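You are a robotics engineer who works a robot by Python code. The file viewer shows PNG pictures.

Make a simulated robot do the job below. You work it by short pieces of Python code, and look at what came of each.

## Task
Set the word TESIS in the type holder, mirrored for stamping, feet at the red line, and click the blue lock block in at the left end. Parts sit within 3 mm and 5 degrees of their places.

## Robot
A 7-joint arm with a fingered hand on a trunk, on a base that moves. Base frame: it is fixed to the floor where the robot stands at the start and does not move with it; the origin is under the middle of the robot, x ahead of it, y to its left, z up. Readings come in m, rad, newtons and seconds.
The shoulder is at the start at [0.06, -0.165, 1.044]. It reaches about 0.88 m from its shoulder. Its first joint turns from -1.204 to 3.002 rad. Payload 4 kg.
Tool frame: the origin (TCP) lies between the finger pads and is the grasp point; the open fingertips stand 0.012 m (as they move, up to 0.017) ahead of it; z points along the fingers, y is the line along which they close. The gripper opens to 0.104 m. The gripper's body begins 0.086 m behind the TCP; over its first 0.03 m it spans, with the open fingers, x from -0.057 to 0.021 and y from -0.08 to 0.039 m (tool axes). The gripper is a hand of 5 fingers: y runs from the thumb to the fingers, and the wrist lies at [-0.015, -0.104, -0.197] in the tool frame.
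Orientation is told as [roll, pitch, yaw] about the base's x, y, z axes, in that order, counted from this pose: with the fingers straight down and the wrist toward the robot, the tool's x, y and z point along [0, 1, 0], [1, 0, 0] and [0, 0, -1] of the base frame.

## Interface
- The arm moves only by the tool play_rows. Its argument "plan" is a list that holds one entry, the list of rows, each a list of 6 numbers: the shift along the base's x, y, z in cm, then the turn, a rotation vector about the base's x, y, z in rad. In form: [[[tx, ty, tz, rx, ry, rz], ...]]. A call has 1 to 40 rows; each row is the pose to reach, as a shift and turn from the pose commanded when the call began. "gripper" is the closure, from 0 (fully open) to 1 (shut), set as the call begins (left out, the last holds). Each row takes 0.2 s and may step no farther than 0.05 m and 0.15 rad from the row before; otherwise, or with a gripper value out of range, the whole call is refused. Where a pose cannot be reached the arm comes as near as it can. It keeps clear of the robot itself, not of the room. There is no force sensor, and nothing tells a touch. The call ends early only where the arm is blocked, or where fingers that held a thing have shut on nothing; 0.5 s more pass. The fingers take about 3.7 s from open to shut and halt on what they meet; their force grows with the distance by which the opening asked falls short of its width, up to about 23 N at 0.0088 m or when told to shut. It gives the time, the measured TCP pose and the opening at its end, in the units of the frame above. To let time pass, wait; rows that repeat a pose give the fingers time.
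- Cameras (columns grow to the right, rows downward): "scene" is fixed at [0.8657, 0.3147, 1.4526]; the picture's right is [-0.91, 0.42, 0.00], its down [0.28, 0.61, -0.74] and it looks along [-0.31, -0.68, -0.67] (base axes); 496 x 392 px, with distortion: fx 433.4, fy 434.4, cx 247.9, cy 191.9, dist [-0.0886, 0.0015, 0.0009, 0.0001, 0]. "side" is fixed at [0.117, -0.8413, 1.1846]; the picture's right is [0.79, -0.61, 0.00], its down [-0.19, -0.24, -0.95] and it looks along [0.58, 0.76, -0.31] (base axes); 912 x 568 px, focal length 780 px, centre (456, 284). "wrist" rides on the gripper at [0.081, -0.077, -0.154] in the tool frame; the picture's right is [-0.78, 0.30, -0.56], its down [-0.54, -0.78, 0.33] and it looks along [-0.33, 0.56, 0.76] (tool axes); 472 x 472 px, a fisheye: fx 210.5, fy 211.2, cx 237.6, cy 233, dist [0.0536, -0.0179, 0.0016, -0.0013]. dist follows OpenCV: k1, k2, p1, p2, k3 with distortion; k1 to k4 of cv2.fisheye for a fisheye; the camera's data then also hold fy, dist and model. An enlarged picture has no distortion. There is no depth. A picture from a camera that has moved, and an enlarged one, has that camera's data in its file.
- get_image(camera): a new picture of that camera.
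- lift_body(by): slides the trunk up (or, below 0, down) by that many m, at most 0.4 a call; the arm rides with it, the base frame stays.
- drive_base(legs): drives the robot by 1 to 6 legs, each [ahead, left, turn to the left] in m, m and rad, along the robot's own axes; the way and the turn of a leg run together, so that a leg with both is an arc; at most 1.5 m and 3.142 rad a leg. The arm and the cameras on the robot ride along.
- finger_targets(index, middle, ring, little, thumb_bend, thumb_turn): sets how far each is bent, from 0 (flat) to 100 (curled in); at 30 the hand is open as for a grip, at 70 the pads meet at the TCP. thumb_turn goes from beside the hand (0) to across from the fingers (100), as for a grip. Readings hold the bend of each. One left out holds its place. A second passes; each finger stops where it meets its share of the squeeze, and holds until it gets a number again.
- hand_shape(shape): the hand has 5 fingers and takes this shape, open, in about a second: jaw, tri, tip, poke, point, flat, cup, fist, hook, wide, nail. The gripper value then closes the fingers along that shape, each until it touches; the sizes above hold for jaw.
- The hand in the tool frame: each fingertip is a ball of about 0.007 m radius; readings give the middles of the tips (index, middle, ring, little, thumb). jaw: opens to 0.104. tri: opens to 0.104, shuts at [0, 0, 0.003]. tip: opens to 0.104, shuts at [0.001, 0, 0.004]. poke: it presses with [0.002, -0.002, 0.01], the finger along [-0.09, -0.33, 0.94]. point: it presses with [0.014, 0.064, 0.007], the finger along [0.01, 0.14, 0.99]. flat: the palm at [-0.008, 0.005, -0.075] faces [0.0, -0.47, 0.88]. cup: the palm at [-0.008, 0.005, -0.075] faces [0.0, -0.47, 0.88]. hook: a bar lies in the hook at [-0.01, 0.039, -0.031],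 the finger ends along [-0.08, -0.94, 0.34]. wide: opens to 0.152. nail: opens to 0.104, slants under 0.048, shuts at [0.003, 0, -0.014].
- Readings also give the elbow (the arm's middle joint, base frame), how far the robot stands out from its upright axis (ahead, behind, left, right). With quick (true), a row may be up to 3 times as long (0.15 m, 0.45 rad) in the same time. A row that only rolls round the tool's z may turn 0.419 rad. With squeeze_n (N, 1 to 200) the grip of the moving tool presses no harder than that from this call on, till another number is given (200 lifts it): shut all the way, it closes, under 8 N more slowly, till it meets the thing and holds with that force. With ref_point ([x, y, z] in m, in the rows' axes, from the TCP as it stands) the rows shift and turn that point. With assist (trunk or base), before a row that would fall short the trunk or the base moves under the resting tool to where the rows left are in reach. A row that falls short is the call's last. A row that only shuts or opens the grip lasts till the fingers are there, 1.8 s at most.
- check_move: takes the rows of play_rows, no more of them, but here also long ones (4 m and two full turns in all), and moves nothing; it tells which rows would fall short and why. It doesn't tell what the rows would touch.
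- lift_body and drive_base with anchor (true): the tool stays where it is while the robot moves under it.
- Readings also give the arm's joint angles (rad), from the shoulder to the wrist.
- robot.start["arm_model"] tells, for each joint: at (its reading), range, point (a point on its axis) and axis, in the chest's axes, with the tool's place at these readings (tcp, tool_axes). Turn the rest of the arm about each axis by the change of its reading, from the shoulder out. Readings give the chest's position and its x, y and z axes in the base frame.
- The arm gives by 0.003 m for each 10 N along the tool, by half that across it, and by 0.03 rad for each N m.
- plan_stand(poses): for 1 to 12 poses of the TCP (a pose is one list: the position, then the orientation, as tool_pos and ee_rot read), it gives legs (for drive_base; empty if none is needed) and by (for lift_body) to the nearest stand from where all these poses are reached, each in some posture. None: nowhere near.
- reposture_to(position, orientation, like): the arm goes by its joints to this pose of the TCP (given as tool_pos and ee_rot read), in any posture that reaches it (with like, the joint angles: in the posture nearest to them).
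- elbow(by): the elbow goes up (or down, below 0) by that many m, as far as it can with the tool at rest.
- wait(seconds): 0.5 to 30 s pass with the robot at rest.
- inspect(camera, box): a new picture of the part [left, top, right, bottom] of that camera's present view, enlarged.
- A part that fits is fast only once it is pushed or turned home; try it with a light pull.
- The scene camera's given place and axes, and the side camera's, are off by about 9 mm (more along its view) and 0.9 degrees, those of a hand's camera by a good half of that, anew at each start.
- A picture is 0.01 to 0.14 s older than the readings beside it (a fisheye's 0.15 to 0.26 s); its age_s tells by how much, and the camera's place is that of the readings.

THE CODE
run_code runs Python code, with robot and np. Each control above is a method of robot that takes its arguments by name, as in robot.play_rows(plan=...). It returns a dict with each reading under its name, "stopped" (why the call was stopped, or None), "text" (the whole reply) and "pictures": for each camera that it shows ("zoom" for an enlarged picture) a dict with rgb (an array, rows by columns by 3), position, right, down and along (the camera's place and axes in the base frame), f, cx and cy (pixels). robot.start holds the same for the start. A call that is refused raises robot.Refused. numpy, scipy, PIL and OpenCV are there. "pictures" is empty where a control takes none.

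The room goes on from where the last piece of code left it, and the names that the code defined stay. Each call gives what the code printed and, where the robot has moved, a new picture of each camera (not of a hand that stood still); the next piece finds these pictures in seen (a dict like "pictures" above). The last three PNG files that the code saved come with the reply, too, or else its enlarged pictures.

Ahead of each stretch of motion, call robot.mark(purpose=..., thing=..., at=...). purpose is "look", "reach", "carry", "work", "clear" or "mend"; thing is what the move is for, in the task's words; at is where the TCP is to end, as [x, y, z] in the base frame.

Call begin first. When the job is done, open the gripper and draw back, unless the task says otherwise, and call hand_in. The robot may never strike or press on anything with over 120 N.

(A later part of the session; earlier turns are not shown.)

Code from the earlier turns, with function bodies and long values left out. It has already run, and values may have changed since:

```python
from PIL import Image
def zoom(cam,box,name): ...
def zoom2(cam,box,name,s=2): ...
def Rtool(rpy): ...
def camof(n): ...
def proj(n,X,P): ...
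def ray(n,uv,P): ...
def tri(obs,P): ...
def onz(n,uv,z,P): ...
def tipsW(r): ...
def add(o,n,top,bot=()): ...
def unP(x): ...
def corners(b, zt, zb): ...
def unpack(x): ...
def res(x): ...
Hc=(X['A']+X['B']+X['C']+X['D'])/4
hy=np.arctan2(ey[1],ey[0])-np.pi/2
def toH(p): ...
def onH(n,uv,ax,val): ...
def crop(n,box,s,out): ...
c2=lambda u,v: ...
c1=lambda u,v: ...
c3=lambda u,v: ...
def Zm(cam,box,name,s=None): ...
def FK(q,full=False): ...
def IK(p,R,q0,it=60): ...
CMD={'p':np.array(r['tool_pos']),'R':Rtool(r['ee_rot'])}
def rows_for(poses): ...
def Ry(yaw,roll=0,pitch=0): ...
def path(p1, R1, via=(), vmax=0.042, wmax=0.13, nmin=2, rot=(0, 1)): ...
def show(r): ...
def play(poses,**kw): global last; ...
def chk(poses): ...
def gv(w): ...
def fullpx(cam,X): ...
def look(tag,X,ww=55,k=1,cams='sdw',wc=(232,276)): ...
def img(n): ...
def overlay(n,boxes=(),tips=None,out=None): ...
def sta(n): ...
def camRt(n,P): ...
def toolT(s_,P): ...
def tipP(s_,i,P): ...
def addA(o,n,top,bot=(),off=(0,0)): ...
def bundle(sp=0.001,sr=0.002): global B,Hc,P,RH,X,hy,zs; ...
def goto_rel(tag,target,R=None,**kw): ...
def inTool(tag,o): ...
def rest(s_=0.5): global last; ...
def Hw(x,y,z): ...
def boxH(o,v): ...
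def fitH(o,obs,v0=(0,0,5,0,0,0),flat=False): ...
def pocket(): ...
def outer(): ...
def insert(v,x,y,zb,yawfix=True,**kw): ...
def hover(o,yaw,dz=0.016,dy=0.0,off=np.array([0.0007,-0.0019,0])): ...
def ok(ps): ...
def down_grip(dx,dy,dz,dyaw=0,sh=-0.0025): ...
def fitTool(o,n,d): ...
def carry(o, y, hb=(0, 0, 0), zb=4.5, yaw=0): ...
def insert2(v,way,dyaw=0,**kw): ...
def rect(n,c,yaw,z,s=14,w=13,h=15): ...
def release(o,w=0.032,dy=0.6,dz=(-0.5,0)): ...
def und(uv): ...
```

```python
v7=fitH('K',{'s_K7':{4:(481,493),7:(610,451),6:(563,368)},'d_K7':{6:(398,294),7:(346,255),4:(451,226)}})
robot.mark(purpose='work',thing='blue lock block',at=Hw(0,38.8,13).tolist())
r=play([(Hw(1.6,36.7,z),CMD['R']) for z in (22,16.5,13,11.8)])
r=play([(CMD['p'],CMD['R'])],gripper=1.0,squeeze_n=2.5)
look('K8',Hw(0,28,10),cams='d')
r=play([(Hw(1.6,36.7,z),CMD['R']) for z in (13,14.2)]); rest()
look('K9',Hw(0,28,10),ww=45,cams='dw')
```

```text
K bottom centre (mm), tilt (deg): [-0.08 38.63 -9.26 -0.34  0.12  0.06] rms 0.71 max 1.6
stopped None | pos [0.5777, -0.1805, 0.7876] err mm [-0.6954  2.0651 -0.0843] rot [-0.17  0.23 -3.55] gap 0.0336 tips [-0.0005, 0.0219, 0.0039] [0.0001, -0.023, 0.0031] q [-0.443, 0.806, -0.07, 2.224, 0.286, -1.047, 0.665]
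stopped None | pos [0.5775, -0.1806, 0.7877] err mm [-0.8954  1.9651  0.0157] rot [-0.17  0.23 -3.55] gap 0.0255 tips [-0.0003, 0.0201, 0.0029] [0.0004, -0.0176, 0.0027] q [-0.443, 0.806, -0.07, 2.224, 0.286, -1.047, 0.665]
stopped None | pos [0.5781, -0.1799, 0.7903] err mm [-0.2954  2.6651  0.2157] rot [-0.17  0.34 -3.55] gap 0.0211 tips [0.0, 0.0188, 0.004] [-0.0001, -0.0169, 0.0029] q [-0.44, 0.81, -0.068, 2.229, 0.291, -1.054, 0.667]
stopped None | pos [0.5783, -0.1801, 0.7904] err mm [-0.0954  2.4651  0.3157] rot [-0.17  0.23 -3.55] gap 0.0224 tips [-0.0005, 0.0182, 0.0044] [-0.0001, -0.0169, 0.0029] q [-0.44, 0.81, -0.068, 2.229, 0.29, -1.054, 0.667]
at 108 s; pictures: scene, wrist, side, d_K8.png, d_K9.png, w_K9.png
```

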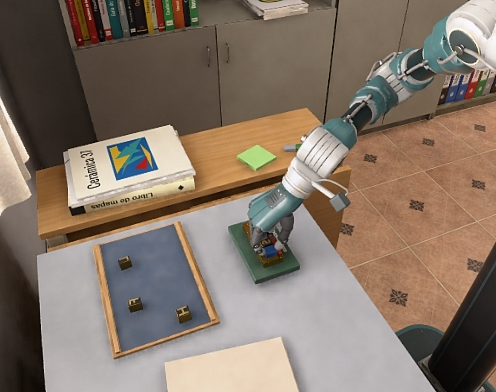

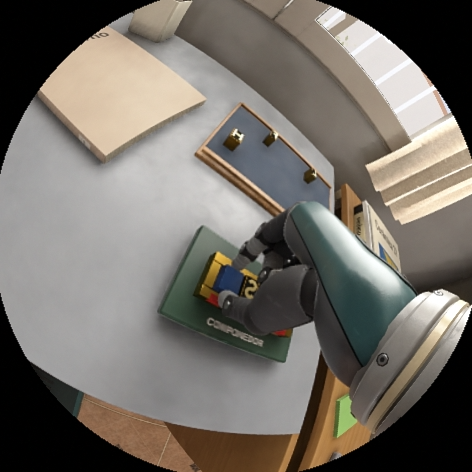

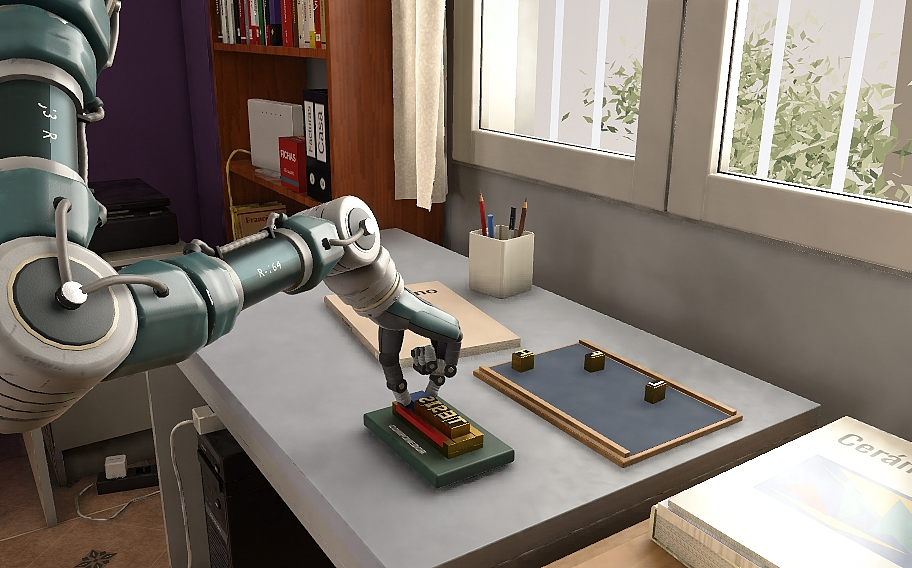

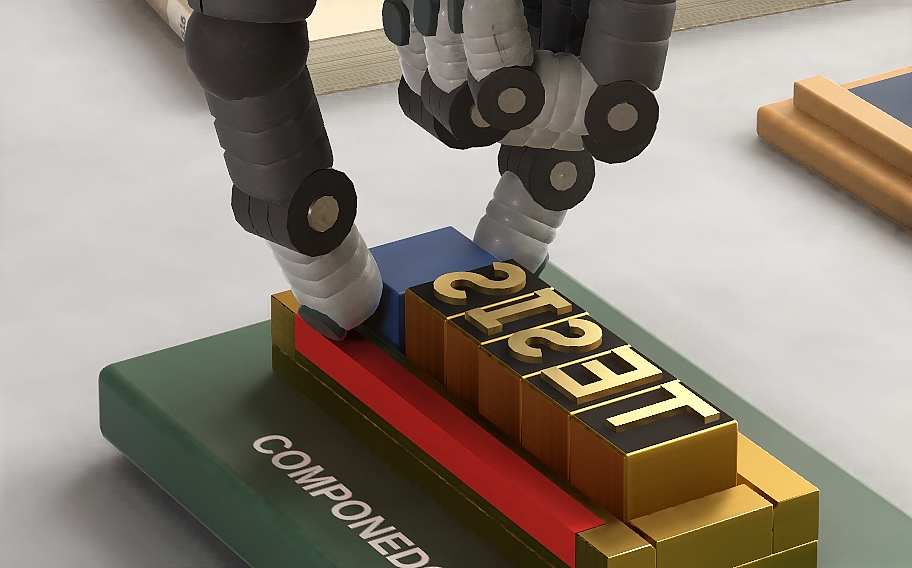

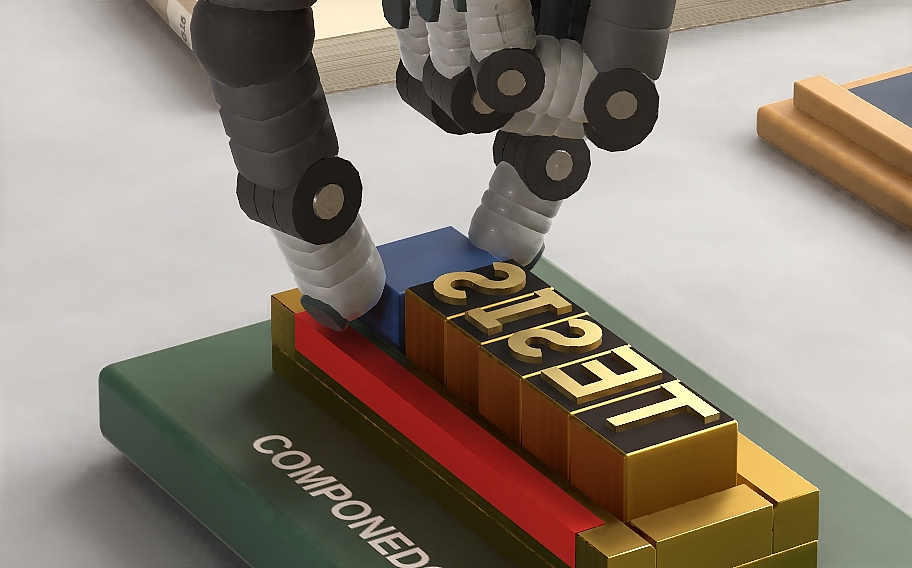

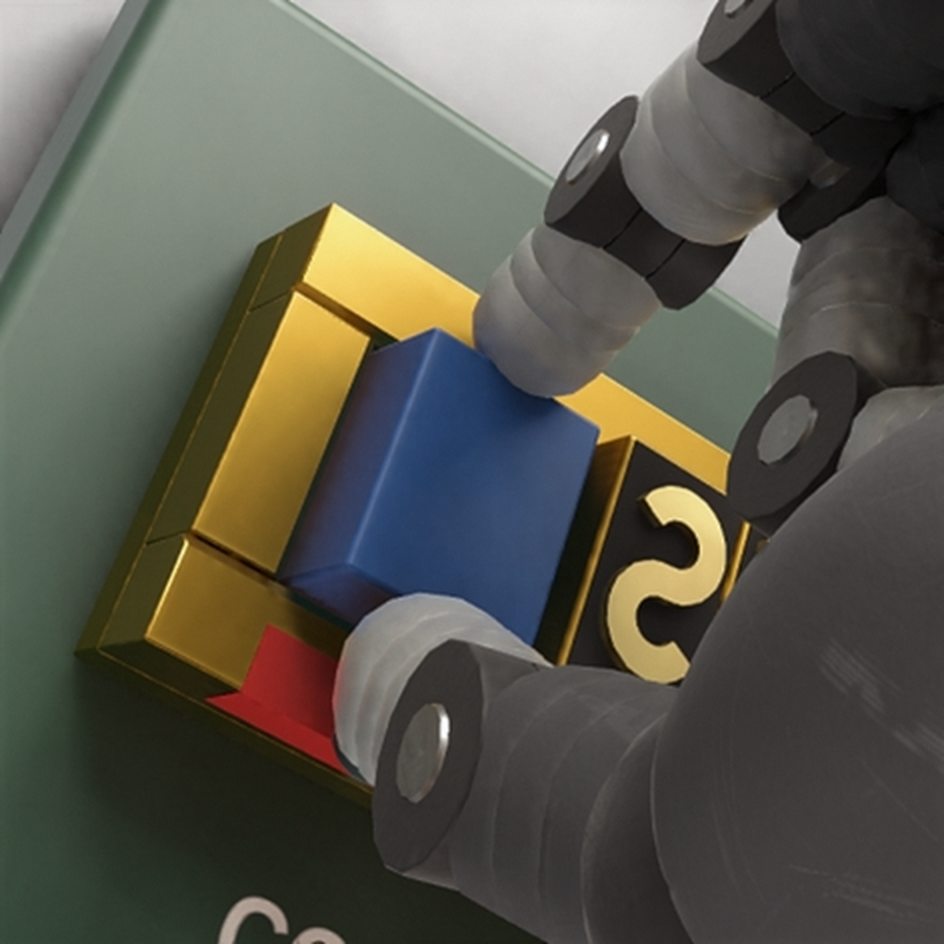

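```python
end=CMD['p']+np.array([-0.01,-0.03,0.13])
robot.mark(purpose='clear',thing='blue lock block',at=end.tolist())
r=play([(CMD['p'],CMD['R'])],gripper=gv(0.034))
ps=path(end,CMD['R'],via=[CMD['p']+[0,0,0.07]],vmax=0.025)
if ok(ps): r=play(ps,gripper=0.0)
rest(1.0)
look('F',Hw(0,0,5),cams='sd')
Image.fromarray(rect('s_F',Hc,hy,Hc[2]+0.0137,s=7,w=70,h=35)).save('c1.png')
```

```text
stopped None | pos [0.5781, -0.1804, 0.7907] err mm [-0.2954  2.1651  0.6157] rot [-0.17  0.23 -3.55] gap 0.0331 tips [0.0013, 0.0242, 0.0037] [0.0001, -0.0256, 0.0033] q [-0.443, 0.81, -0.065, 2.231, 0.293, -1.052, 0.667]
stopped None | pos [0.5661, -0.2129, 0.9215] err mm [-2.2954 -0.3349  1.4157] rot [-0.17  0.23 -3.55] gap 0.0977 tips [0.0002, 0.0586, 0.0023] [-0.0002, -0.0585, 0.0008] q [-0.581, 1.012, 0.382, 2.468, 0.681, -1.255, 0.67]
stopped None | pos [0.5664, -0.213, 0.9212] err mm [-1.9954 -0.4349  1.1157] rot [-0.17  0.23 -3.55] gap 0.0977 tips [0.0002, 0.0586, 0.0023] [-0.0002, -0.0585, 0.0008] q [-0.579, 1.012, 0.38, 2.466, 0.679, -1.255, 0.672]
at 113 s; pictures: scene, wrist, side, s_F.png, d_F.png, c1.png
```

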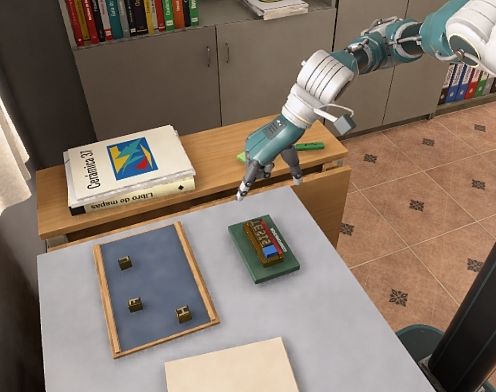

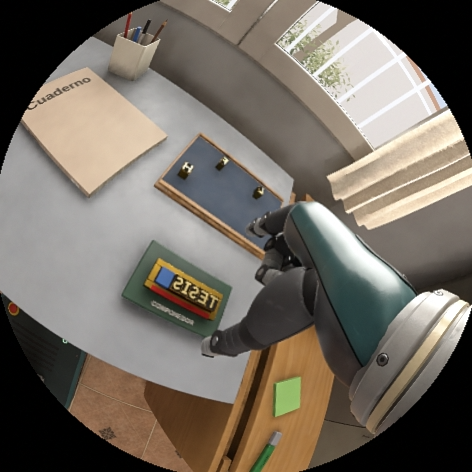

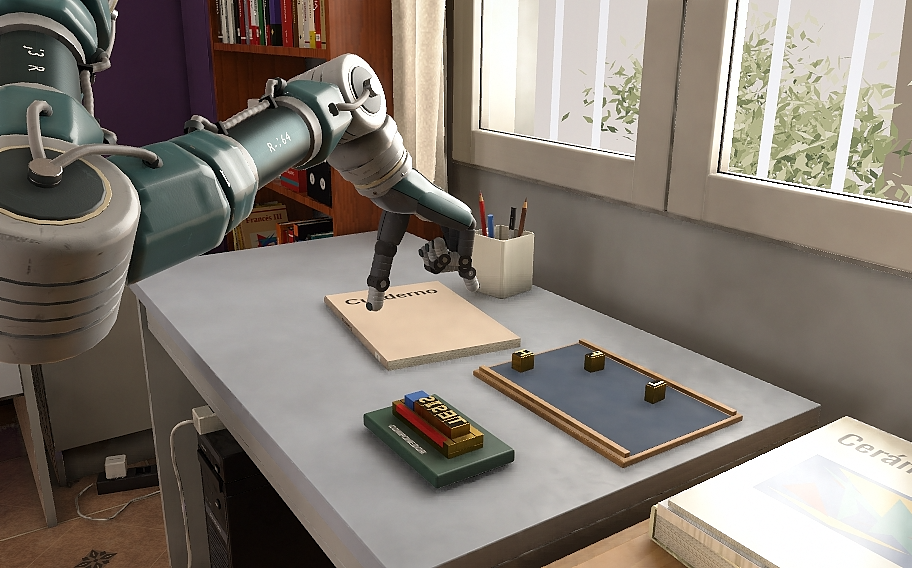

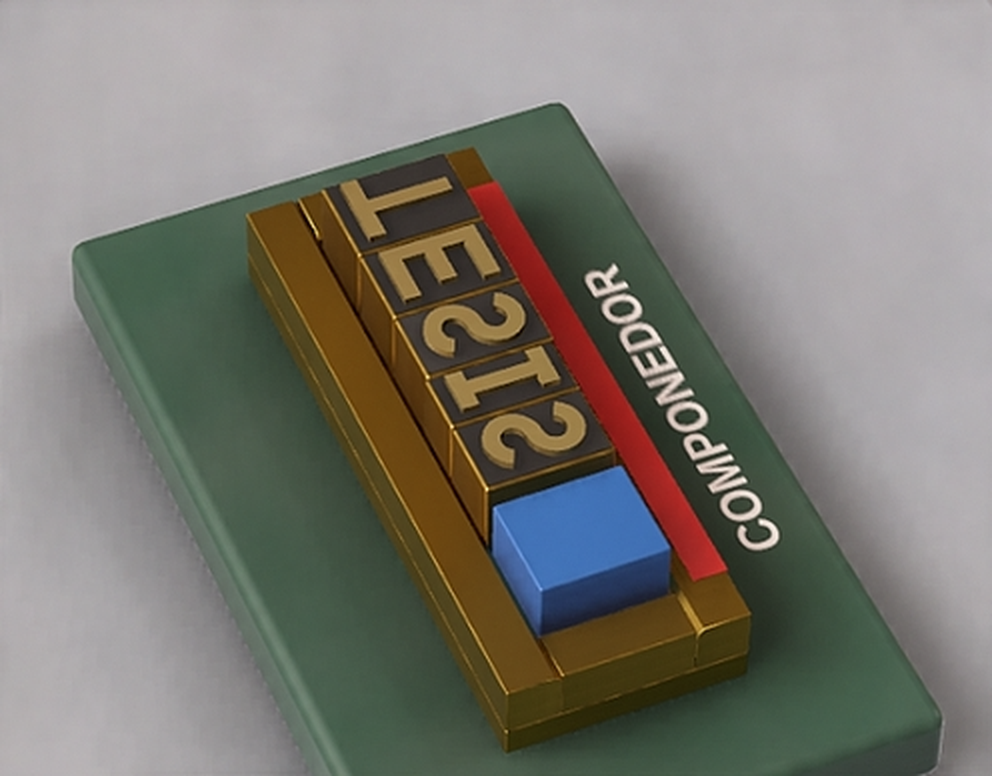

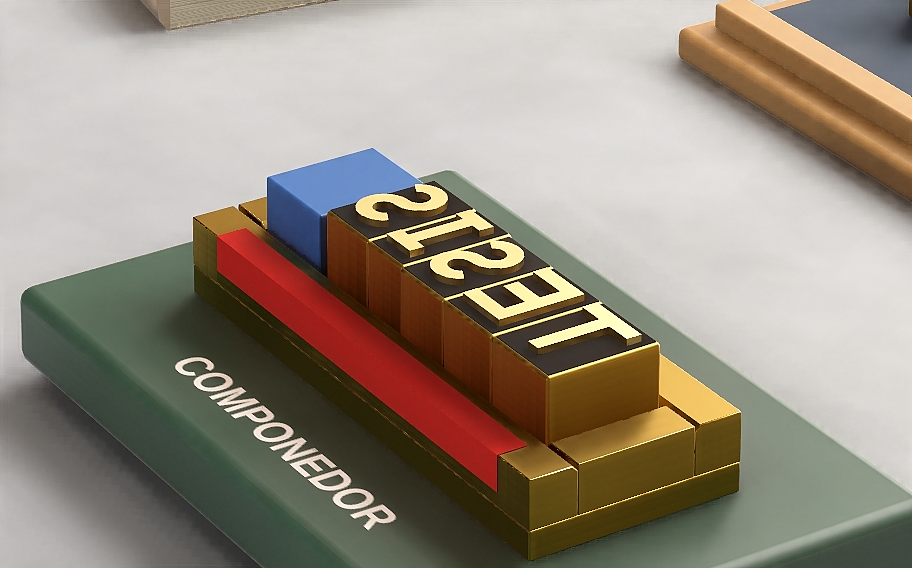

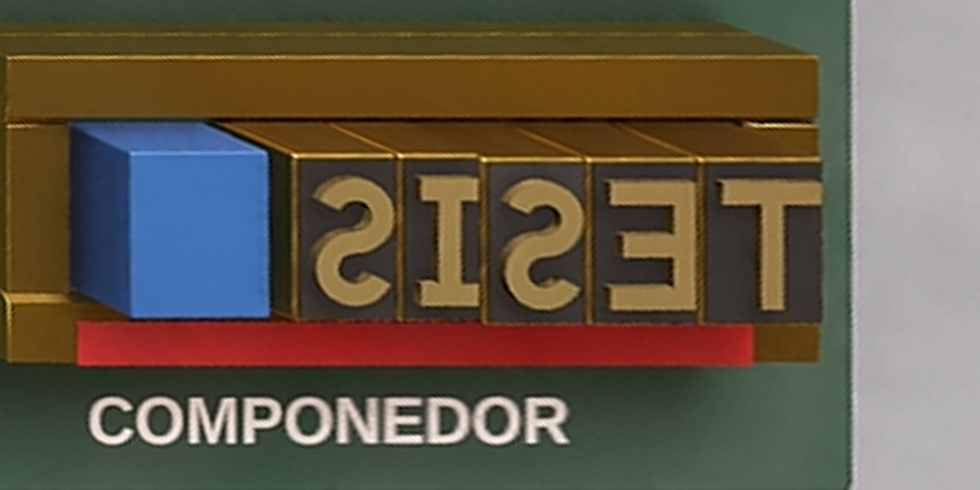

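Request:
hand_in()

```text
Handed in.
```

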